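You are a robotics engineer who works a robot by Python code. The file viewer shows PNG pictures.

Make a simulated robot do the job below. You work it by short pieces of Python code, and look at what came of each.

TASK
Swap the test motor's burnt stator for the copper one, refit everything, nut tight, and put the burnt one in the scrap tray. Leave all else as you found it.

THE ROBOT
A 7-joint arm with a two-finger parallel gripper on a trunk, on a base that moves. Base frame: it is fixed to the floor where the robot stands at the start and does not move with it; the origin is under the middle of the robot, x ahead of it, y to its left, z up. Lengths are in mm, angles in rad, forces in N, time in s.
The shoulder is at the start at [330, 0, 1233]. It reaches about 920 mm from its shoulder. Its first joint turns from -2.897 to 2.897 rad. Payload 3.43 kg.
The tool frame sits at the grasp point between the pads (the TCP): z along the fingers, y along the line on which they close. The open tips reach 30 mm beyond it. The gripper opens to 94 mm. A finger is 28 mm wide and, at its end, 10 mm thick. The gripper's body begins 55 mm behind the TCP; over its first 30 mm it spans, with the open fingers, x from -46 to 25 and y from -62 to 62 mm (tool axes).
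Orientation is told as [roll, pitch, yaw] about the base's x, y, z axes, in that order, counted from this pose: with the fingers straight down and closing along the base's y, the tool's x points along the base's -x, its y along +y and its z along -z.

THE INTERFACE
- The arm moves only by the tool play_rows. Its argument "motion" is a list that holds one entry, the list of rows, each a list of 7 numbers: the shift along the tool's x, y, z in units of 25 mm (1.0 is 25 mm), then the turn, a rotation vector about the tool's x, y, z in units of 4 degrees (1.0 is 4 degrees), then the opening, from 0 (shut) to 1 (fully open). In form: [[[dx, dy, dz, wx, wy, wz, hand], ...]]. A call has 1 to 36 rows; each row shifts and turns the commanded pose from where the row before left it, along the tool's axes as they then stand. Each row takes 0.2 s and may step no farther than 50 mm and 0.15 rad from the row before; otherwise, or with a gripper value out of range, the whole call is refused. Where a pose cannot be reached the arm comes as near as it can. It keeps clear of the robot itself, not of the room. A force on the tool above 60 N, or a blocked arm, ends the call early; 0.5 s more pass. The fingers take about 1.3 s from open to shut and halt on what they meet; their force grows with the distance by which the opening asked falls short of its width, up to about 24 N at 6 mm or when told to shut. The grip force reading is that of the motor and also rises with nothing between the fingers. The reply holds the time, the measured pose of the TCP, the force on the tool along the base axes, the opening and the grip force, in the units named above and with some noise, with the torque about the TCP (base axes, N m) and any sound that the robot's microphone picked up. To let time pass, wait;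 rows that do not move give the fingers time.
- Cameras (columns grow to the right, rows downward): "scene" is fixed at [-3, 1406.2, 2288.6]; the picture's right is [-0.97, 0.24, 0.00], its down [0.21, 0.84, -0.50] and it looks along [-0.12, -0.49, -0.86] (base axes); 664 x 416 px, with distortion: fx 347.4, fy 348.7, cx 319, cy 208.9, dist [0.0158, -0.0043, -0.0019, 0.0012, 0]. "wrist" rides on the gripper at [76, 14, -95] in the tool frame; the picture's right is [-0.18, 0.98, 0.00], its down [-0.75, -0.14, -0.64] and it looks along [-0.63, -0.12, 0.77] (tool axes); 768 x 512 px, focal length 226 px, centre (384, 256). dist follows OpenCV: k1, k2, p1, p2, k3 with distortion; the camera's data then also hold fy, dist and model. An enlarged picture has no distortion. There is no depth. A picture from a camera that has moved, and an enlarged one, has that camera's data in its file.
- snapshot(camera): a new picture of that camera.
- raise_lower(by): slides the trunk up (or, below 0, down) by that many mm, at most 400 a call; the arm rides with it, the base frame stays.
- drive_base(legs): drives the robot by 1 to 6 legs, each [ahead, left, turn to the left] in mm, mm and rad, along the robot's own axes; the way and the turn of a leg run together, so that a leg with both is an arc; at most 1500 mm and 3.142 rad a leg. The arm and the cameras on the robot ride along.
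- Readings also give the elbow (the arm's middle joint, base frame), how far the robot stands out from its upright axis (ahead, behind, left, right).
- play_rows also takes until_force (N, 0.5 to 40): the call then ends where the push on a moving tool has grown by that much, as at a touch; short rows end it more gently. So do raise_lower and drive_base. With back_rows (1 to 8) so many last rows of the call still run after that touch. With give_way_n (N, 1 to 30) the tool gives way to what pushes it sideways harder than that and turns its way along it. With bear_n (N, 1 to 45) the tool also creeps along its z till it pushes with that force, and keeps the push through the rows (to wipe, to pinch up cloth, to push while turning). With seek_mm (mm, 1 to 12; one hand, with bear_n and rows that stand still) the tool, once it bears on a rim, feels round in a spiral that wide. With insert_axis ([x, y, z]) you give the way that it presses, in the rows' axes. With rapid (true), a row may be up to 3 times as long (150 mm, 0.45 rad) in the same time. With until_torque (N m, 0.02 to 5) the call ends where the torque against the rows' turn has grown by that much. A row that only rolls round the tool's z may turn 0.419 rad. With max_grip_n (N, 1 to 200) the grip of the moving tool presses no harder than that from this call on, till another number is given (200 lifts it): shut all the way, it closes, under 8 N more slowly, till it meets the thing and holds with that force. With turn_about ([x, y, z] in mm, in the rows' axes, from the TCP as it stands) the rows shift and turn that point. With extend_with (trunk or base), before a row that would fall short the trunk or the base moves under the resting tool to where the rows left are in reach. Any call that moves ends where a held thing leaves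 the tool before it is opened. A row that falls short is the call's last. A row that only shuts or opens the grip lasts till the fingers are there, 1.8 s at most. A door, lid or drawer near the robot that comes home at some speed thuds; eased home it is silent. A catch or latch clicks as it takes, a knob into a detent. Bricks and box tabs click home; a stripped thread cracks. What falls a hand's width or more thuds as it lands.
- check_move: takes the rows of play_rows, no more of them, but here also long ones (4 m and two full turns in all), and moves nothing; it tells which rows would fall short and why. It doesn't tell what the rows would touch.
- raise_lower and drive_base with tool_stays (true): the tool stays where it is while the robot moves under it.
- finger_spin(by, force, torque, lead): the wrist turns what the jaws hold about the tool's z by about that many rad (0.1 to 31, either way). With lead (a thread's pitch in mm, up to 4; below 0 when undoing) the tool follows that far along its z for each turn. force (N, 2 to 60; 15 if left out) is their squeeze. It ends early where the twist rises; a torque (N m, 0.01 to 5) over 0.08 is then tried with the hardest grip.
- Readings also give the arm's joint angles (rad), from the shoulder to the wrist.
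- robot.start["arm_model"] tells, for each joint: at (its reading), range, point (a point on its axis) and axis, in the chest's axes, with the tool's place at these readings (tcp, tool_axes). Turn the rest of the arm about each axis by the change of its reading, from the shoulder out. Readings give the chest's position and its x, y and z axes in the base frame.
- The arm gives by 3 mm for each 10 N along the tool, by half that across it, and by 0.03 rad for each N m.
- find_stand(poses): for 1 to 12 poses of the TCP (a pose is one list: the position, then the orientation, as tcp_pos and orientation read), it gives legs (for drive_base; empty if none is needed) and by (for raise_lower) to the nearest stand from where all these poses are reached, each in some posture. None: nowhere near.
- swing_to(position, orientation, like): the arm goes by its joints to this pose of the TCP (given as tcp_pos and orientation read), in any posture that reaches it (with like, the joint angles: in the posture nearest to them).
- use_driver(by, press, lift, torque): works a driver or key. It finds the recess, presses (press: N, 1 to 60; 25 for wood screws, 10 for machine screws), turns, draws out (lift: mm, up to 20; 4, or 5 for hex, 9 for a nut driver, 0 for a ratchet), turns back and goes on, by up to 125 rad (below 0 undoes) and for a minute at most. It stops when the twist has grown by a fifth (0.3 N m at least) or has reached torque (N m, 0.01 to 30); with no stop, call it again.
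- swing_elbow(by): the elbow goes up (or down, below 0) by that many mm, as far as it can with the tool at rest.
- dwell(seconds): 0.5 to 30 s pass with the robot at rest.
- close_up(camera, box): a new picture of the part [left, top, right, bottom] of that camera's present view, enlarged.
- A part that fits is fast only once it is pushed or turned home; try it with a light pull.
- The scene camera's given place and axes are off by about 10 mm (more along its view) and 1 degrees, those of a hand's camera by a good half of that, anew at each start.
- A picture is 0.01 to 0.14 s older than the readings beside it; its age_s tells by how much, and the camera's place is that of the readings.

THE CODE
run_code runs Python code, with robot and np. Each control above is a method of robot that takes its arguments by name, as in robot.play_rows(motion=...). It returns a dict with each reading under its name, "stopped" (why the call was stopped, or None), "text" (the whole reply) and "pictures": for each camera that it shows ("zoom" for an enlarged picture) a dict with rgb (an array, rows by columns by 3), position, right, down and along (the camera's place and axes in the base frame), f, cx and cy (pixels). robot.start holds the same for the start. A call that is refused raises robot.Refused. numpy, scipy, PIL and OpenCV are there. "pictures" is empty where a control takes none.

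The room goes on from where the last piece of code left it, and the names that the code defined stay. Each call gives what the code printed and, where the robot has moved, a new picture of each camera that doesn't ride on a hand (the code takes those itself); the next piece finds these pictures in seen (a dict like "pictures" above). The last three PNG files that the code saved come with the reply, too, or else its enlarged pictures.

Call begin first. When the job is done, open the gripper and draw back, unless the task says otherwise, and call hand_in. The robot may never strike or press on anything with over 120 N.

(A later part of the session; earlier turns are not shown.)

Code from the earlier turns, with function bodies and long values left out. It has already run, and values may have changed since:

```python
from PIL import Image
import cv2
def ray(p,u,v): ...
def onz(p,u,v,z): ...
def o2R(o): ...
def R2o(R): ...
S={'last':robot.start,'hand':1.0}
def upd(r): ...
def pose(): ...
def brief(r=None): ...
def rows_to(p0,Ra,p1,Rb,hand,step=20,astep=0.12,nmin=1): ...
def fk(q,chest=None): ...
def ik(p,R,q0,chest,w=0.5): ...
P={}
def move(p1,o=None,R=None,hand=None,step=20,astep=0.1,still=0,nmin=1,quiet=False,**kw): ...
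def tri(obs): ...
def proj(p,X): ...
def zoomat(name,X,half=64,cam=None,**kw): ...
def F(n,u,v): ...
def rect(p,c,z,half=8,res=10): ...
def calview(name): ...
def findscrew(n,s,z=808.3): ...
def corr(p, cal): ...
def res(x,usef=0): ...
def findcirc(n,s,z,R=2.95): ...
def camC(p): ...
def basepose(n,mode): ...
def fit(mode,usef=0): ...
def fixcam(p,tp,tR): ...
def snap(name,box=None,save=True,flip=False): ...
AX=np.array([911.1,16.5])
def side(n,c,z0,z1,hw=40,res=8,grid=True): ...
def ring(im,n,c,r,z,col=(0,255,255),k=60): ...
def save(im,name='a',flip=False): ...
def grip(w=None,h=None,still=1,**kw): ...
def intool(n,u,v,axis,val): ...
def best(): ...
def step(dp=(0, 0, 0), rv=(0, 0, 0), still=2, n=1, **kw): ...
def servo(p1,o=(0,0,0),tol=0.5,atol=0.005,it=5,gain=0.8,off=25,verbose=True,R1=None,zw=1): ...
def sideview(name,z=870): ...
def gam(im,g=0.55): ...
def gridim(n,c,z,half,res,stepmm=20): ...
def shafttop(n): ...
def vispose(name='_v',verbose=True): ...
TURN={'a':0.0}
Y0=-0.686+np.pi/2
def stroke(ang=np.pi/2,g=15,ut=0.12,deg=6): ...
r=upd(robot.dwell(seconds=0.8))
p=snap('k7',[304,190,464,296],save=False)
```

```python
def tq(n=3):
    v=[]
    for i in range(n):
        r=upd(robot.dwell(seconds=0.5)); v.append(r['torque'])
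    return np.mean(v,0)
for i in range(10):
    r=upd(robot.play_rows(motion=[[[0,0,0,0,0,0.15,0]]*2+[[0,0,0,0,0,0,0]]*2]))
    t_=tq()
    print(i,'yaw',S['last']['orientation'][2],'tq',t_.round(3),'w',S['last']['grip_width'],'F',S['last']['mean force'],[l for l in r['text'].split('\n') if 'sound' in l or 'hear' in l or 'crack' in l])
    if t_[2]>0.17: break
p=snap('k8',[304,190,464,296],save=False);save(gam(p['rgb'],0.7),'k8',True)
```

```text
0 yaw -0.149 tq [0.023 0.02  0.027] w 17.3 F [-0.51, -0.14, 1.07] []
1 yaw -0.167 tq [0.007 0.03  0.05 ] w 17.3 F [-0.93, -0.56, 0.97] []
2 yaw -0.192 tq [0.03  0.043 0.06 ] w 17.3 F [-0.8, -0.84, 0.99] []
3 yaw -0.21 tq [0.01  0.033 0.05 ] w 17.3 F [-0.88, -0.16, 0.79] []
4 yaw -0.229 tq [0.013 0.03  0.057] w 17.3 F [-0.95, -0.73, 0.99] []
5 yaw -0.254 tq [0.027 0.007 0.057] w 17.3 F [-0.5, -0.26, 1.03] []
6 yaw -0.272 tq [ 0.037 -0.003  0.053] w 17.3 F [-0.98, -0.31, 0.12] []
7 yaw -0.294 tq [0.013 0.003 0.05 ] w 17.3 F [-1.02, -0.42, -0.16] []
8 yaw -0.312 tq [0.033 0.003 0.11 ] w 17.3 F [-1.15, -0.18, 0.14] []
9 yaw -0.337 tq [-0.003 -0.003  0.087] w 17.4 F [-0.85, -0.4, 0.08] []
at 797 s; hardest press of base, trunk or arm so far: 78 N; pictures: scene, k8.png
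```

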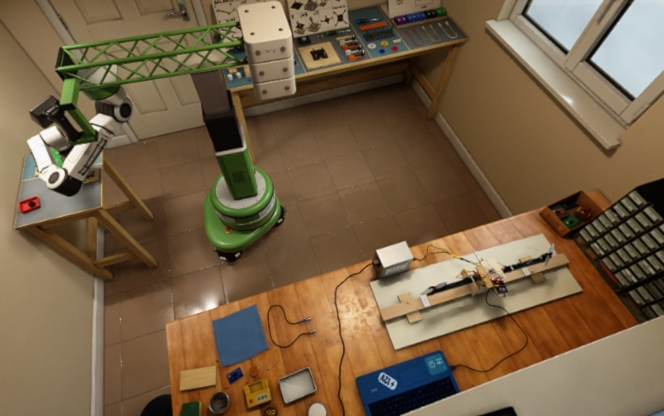

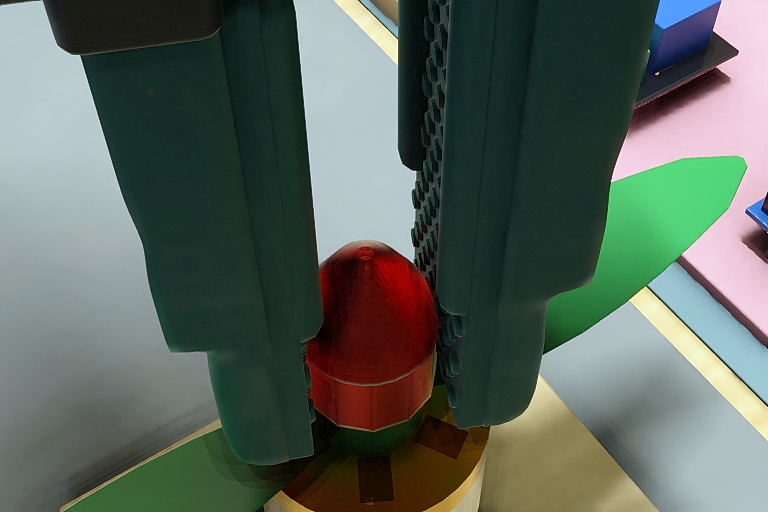

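```python
for i in range(10):
    r=upd(robot.play_rows(motion=[[[0,0,0,0,0,0.15,0]]*2+[[0,0,0,0,0,0,0]]*2]))
    t_=tq()
    print(i,'yaw',S['last']['orientation'][2],'tq',t_.round(3),'w',S['last']['grip_width'],'F',S['last']['mean force'],[l for l in r['text'].split('\n') if 'sound' in l or 'hear' in l or 'crack' in l])
    if t_[2]>0.2: break
p=snap('k9',[304,190,464,296],save=False);save(gam(p['rgb'],0.7),'k9',True)
print(S['last']['text'])
```

```text
0 yaw -0.356 tq [-0.02   0.023  0.073] w 17.4 F [-1.4, -0.44, -0.15] []
1 yaw -0.38 tq [-0.02   0.003  0.073] w 17.4 F [-1.62, -3.18, 0.09] []
2 yaw -0.399 tq [-0.04  0.02  0.12] w 17.4 F [-1.73, -3.35, 0.02] []
3 yaw -0.42 tq [-0.02   0.04   0.137] w 17.4 F [-1.82, -3.01, 0.1] []
4 yaw -0.441 tq [-0.007  0.047  0.097] w 17.4 F [-1.92, -2.89, -0.08] []
5 yaw -0.464 tq [-0.017  0.037  0.103] w 17.4 F [-1.98, -3.22, 0.25] []
6 yaw -0.485 tq [-0.117 -0.003  0.06 ] w 17.4 F [0.28, -3.45, -0.27] []
7 yaw -0.503 tq [-0.05  -0.027  0.11 ] w 17.5 F [-0.2, -4.22, -0.07] []
8 yaw -0.524 tq [-0.053 -0.04   0.107] w 17.5 F [-0.16, -3.93, 0.01] []
9 yaw -0.543 tq [-0.12   0.013  0.117] w 17.8 F [0.3, -3.85, -0.49] []
clock: 821.1
tcp_pos: [911.8, 16.4, 900.0]
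orientation: [-0.011, -0.012, -0.543]
contact_force: [0.4, -3.9, -0.6]
mean force: [0.3, -3.85, -0.49]
torque: [-0.12, 0.0, 0.09]
grip_width: 17.8
grip_force: 23.8
joint angles: [-0.969, 1.323, 1.805, 2.108, -1.239, -1.487, -0.637]
elbow: [811.7, 335.9, 1137.2]
trunk travel left (down, up): [-433.0, 177.0]
robot x, y, heading: [254.5, 58.7, 0.002]
stands out: [766.0, 450.0, 343.0, 317.0]
chest position: [581.7, 58.4, 1238.5]
chest axes: [[1.0, -0.0005, -0.0003], [0.0005, 1.0, 0.0], [0.0003, 0.0, 1.0]]
hardest press of base, trunk or arm so far: 78 N
stops so far: 1
at 821 s; hardest press of base, trunk or arm so far: 78 N; pictures: scene, k9.png
```

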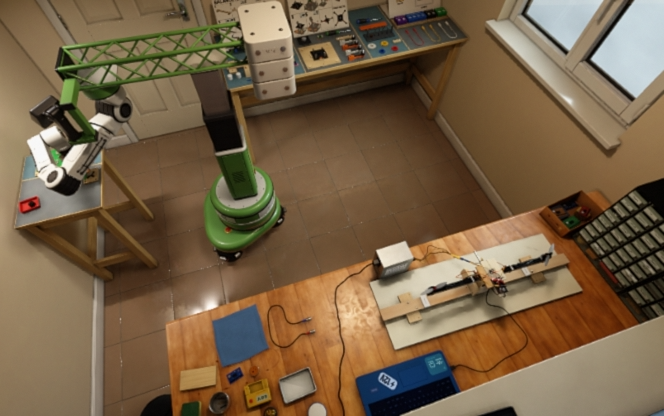

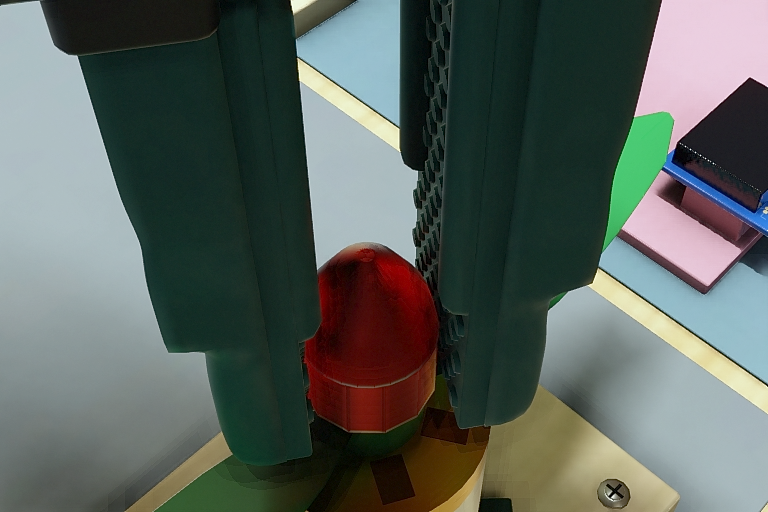

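```python
def nutview(name):
    p=snap(name,[344,235,424,288],save=False); return p
def polar(name,z,r0=7,r1=11):
    a=np.radians(np.arange(100,260,0.25)); rr=np.arange(r0,r1,0.04)
    A,Rr=np.meshgrid(a,rr); uv=proj(name,np.stack([AX[0]+Rr*np.cos(A),AX[1]+Rr*np.sin(A),np.full_like(A,z)],-1)).astype(np.float32)
    return cv2.remap(P[name]['rgb'],uv[...,0],uv[...,1],cv2.INTER_CUBIC)
grip(w=34)
move([911.2,16.6,897.3],[0,0,0.279],still=1)
servo([911.2,16.6,897.2],[0,0,0.279],tol=0.7,atol=0.01,it=4)
print(S['last']['elbow'])
nutview('g0')
grip(w=23)
grip(h=0,still=2,max_grip_n=200)
vispose()
for i in range(8):
    r=upd(robot.play_rows(motion=[[[0,0,0,0,0,0.25,0]]*2+[[0,0,0,0,0,0,0]]*2]))
    t_=tq(2)
    print(i,'yaw',S['last']['orientation'][2],'tq',t_.round(3),'w',S['last']['grip_width'],'F',S['last']['mean force'],S['last']['elbow'][2])
    if t_[2]>0.22: break
grip(w=34)
move([911.2,16.6,897.3],[0,0,0.279],still=2)
nutview('g1')
save(np.vstack([gam(P['g0']['rgb'][::-1,::-1],0.7)[60:460],gam(P['g1']['rgb'][::-1,::-1],0.7)[60:460]]))
```

```text
t 822.9 p [912.1  16.4 899.6] o [-0.011 -0.012 -0.543] F [-0.6, 0.2, -0.8] T [-0.02, 0.02, -0.01] w 33.8 g 0.0 stop None
t 825.2 p [910.4  18.1 897. ] o [0.006 0.003 0.274] F [-0.7, 0.0, -0.4] T [0.01, -0.01, -0.05] w 33.8 g 0.0 stop None
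  servo 0 [ 0.82 -1.35  0.26] [-0.0048 -0.0039  0.0047]
  servo 1 [-0.18  0.82  0.51] [-0.0058 -0.004   0.0058]
  servo 2 [-0.06  0.51 -0.88] [ 0.0054  0.0019 -0.0028]
  servo 3 [0.65 0.02 0.69] [ 0.0056  0.0017 -0.0033]
  servo 4 [ 0.71 -0.32 -0.31] [-0.002   0.0027  0.0053]
[802.3, 329.3, 1103.3]
t 829.0 p [912.7  16.3 897.5] o [ 0.003 -0.001  0.274] F [0.6, -0.3, 0.0] T [0.0, 0.03, 0.02] w 22.7 g 0.0 stop None
t 830.4 p [912.9  16.1 897.2] o [ 0.003 -0.001  0.274] F [0.8, -1.2, -0.4] T [-0.03, 0.01, 0.01] w 17.3 g 24.3 stop None
  vis n=2 tcp [911.92  16.69 897.67] shift [-0.58  0.25  0.02  0.13  0.27  0.02] res 0.12
0 yaw 0.243 tq [0.015 0.01  0.105] w 17.3 F [-0.9, -0.46, 4.28] 1101.8
1 yaw 0.211 tq [-0.035  0.     0.13 ] w 17.3 F [-0.51, -0.66, 3.66] 1105.4
2 yaw 0.174 tq [-0.065  0.005  0.085] w 17.4 F [-0.6, -3.58, 3.31] 1106.3
3 yaw 0.141 tq [-0.09  -0.05   0.115] w 17.8 F [2.05, -4.17, 0.71] 1105.5
4 yaw 0.106 tq [-0.04  -0.015  0.165] w 17.9 F [-0.6, -0.91, 4.34] 1109.2
5 yaw 0.074 tq [-0.035 -0.025  0.13 ] w 17.9 F [0.02, -0.17, 1.13] 1106.0
6 yaw 0.031 tq [-0.13  -0.035  0.04 ] w 17.9 F [2.56, -0.78, 0.91] 1111.9
7 yaw -0.005 tq [-0.045  0.005  0.105] w 18.3 F [0.02, -3.33, 0.92] 1112.7
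t 847.0 p [912.6  18.  896.2] o [ 0.001  0.005 -0.005] F [0.4, 0.6, 0.0] T [0.0, -0.04, -0.04] w 34.1 g 0.1 stop None
t 848.1 p [910.7  15.7 898.1] o [ 0.005 -0.003  0.28 ] F [-0.1, -0.4, -0.6] T [0.02, -0.01, -0.01] w 34.1 g 0.0 stop None
at 848 s; hardest press of base, trunk or arm so far: 78 N; pictures: scene, a.png
```

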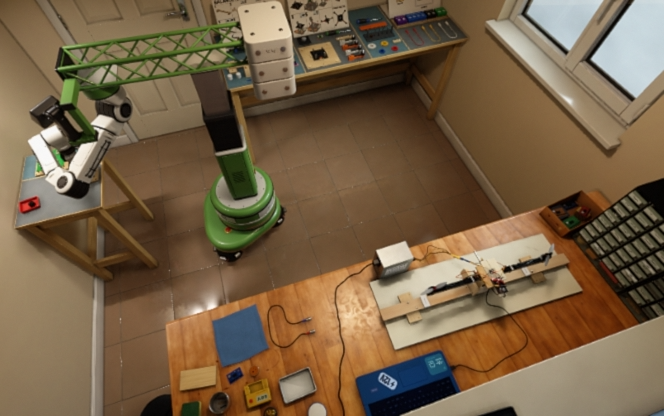

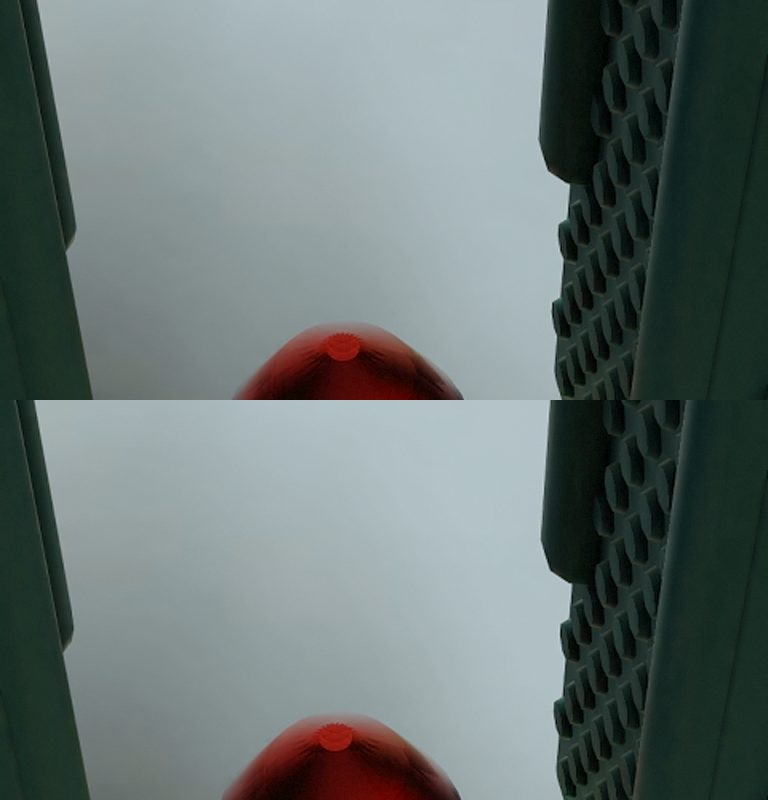

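```python
snap('g2',[304,190,464,296],save=False)
r=step((0,0,45),n=9,still=0,until_force=5);brief(r)
move([900,30,955],[0,0,0]);print(S['last']['elbow'])
def gmove(*a,**k):
    r=move(*a,**k); print('   elbow',r['elbow'],'chest z',r['chest position'][2], [l for l in r['text'].split('\n') if 'leant' in l]); return r
gmove([860,75,958],[0,-0.35,-0.45],step=30,hand=1.0)
if S['last']['elbow'][2]>1120:
    r=upd(robot.swing_elbow(by=-50));print(r['elbow'],r['joint angles'])
gmove([825,115,960],[0,-0.75,-0.9],step=30)
gmove([825,115,870],[0,-0.75,-0.9],still=2)
zoomat('s6',[911,16.5,850],half=72,flip=True)
save(np.hstack([side('s1',AX,835,900,25,12),side('s6',AX,835,900,25,12)]))
a=np.hstack([gam(rect(n,AX,865,14,14)[0],0.6) for n in ('f5','k9','g2')]);save(a,'b')
```

```text
t 850.4 p [910.4  16.2 942.2] o [ 0.005 -0.003  0.278] F [1.0, 0.5, 0.4] T [-0.01, -0.01, 0.03] w 34.1 g 0.0 stop None
t 851.4 p [899.9  29.  955.3] o [-0.003 -0.003  0.003] F [0.2, -0.5, 0.9] T [-0.04, -0.01, 0.0] w 34.1 g 0.0 stop None
[800.6, 345.9, 1137.2]
t 853.0 p [860.2  76.1 957.7] o [ 0.    -0.353 -0.451] F [0.7, -0.5, -0.1] T [0.02, 0.04, -0.02] w 93.3 g 0.1 stop None
   elbow [669.7, 411.9, 1153.8] chest z 1239.6 []
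[654.3, 401.1, 1112.6] [-1.463, 1.244, 1.714, 2.512, -1.068, -1.459, -0.59]
t 855.4 p [824.7 114.5 959.9] o [-0.001 -0.743 -0.898] F [-1.6, -0.9, 0.7] T [0.01, 0.02, 0.02] w 93.3 g 0.0 stop None
   elbow [456.4, 399.1, 1133.1] chest z 1232.5 []
t 856.9 p [825.3 114.6 870.6] o [ 0.005 -0.75  -0.904] F [-0.5, -0.4, 0.6] T [-0.01, -0.04, -0.01] w 93.3 g 0.0 stop None
   elbow [449.7, 377.8, 1084.9] chest z 1232.5 []
at 857 s; hardest press of base, trunk or arm so far: 78 N; pictures: scene, s6.png, a.png, b.png
```

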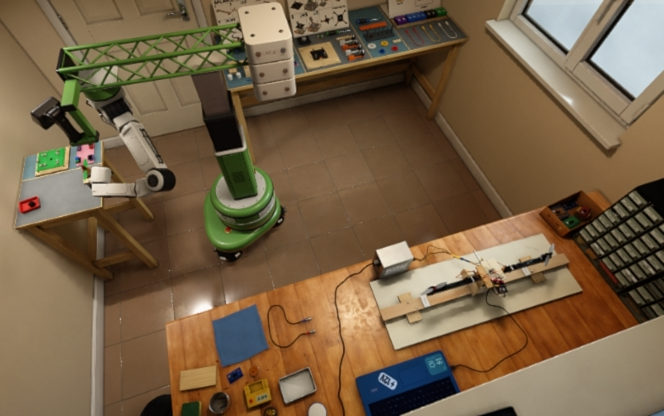

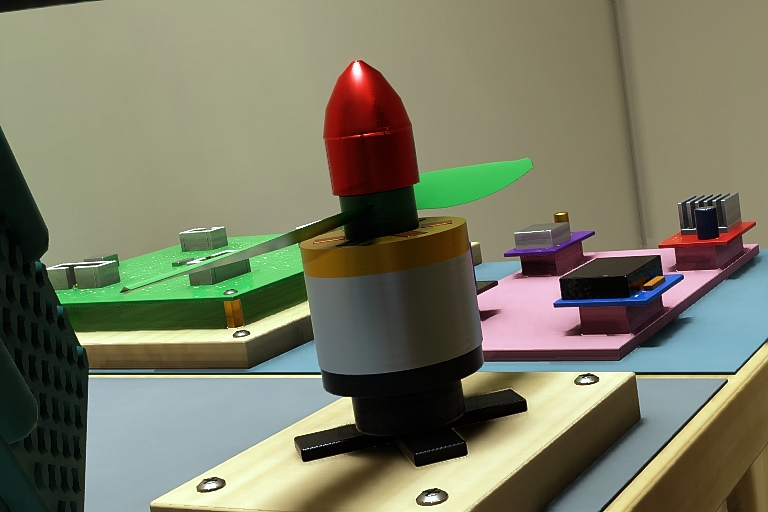

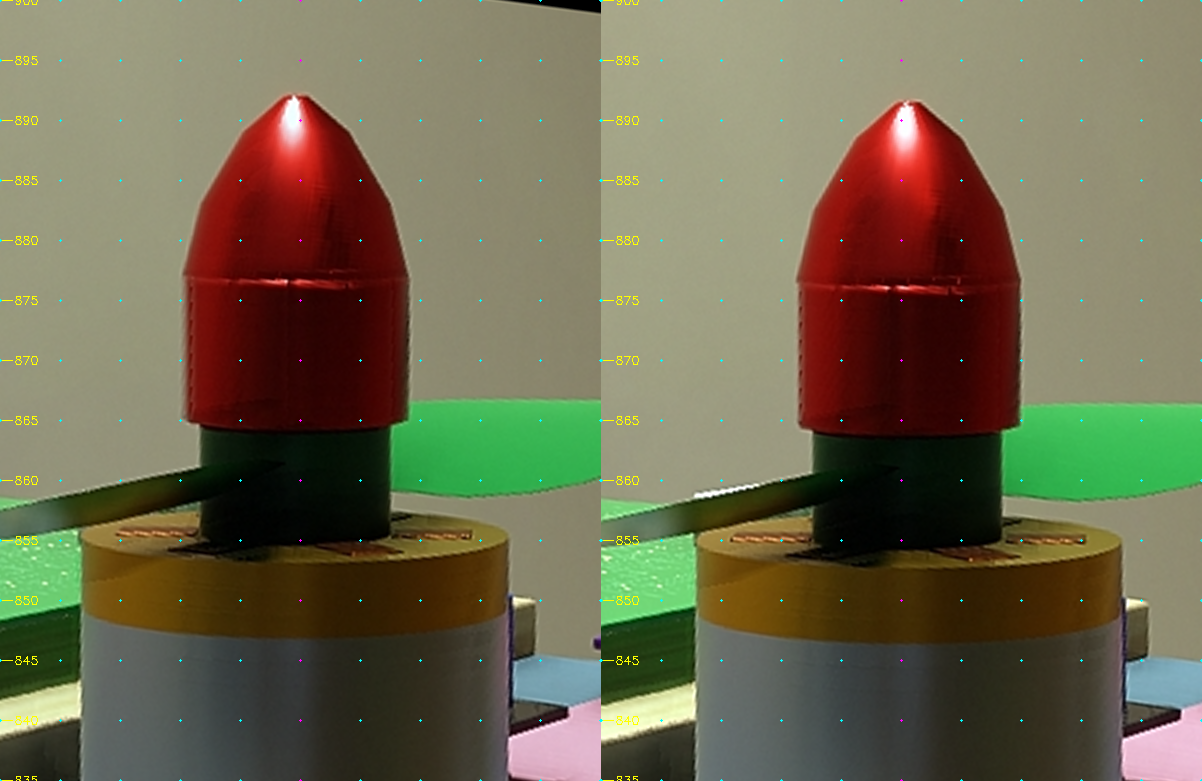

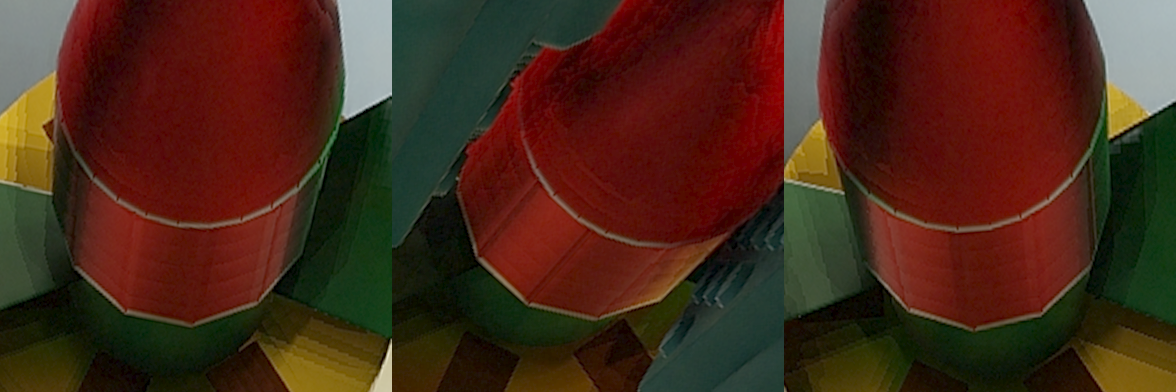

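```python
gmove([815,115,960],[0,-0.75,-0.9])
gmove([900,90,1000],[0,0,0],step=30,still=1)
if S['last']['elbow'][2]>1140:
    r=upd(robot.swing_elbow(by=-40));print(r['elbow'],r['joint angles'])
gmove([980,100,1020],[0,0,0],step=30,still=2)
snap('e1',[130,10,490,290],flip=True)
gmove([900,100,1020],[0,0,0],step=30,still=1)
r=upd(robot.drive_base(legs=[[-200,0,0]]));print(r['text'])
r=robot.close_up(camera="scene", box=[0,125,130,235])
Image.fromarray(r['pictures']['zoom']['rgb']).save('a.png')
```

```text
t 858.3 p [813.1 116.7 960. ] o [-0.001 -0.753 -0.897] F [-0.1, -1.3, 0.3] T [-0.02, 0.0, -0.01] w 93.3 g 0.0 stop None
   elbow [442.4, 392.4, 1135.1] chest z 1232.4 []
t 861.2 p [ 901.3   89.  1001.4] o [-0.002  0.003 -0.005] F [0.2, -0.4, -0.4] T [0.02, 0.01, 0.0] w 93.3 g 0.0 stop None
   elbow [754.6, 385.6, 1186.3] chest z 1232.3 []
[749.0, 380.5, 1151.6] [-1.18, 1.346, 1.515, 2.215, -1.424, -1.745, -1.011]
t 863.0 p [ 979.3  100.2 1018.9] o [0.004 0.005 0.002] F [0.1, 0.4, 0.0] T [0.01, 0.0, 0.0] w 93.3 g 0.1 stop None
   elbow [787.9, 366.3, 1184.1] chest z 1234.3 []
t 864.1 p [ 900.    99.5 1019.3] o [ 0.002 -0.006  0.001] F [-0.2, -0.4, 0.4] T [0.02, -0.01, 0.04] w 93.3 g 0.0 stop None
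   elbow [744.6, 388.0, 1174.3] chest z 1228.1 []
clock: 865.9
tcp_pos: [701.7, 100.8, 1019.3]
orientation: [0.002, -0.004, 0.001]
contact_force: [0.7, 0.0, 0.2]
torque: [-0.02, -0.01, -0.01]
grip_width: 93.3
grip_force: 0.1
joint angles: [-1.203, 1.422, 1.492, 2.217, -1.494, -1.721, -1.004]
elbow: [545.9, 387.7, 1177.8]
trunk travel left (down, up): [-424.0, 186.0]
robot x, y, heading: [54.4, 61.4, -0.002]
stands out: [753.0, 450.0, 405.0, 313.0]
chest position: [380.7, 59.7, 1228.6]
chest axes: [[1.0, -0.0004, 0.0], [0.0004, 1.0, -0.0001], [0.0, 0.0001, 1.0]]
hardest press of base, trunk or arm so far: 78 N
stops so far: 1
at 866 s; hardest press of base, trunk or arm so far: 78 N; pictures: scene, e1.png, a.png
```

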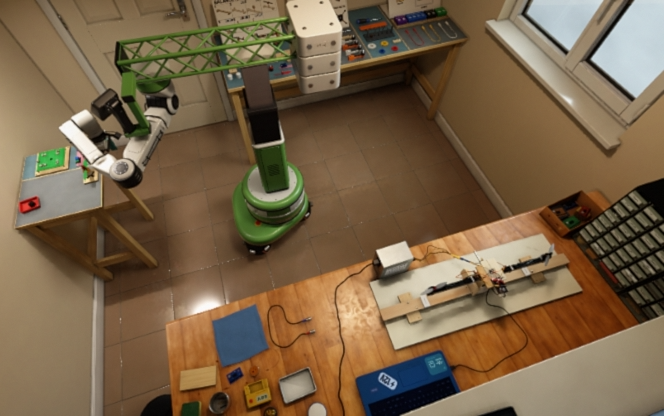

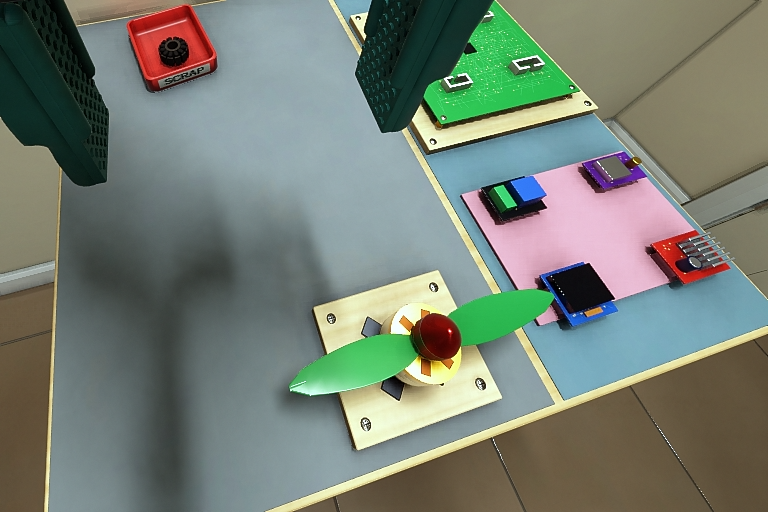

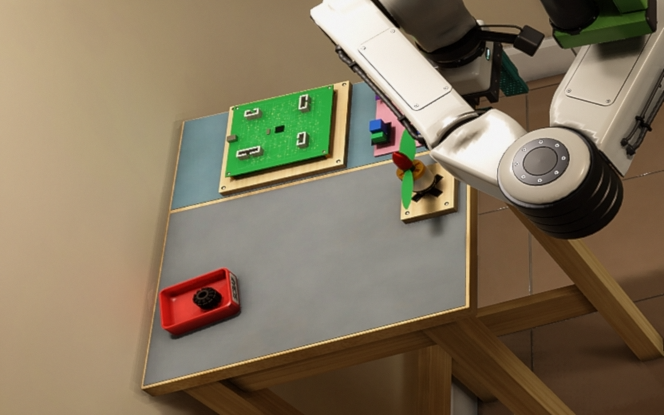

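Request:
hand_in()

```text
Handed in.
```

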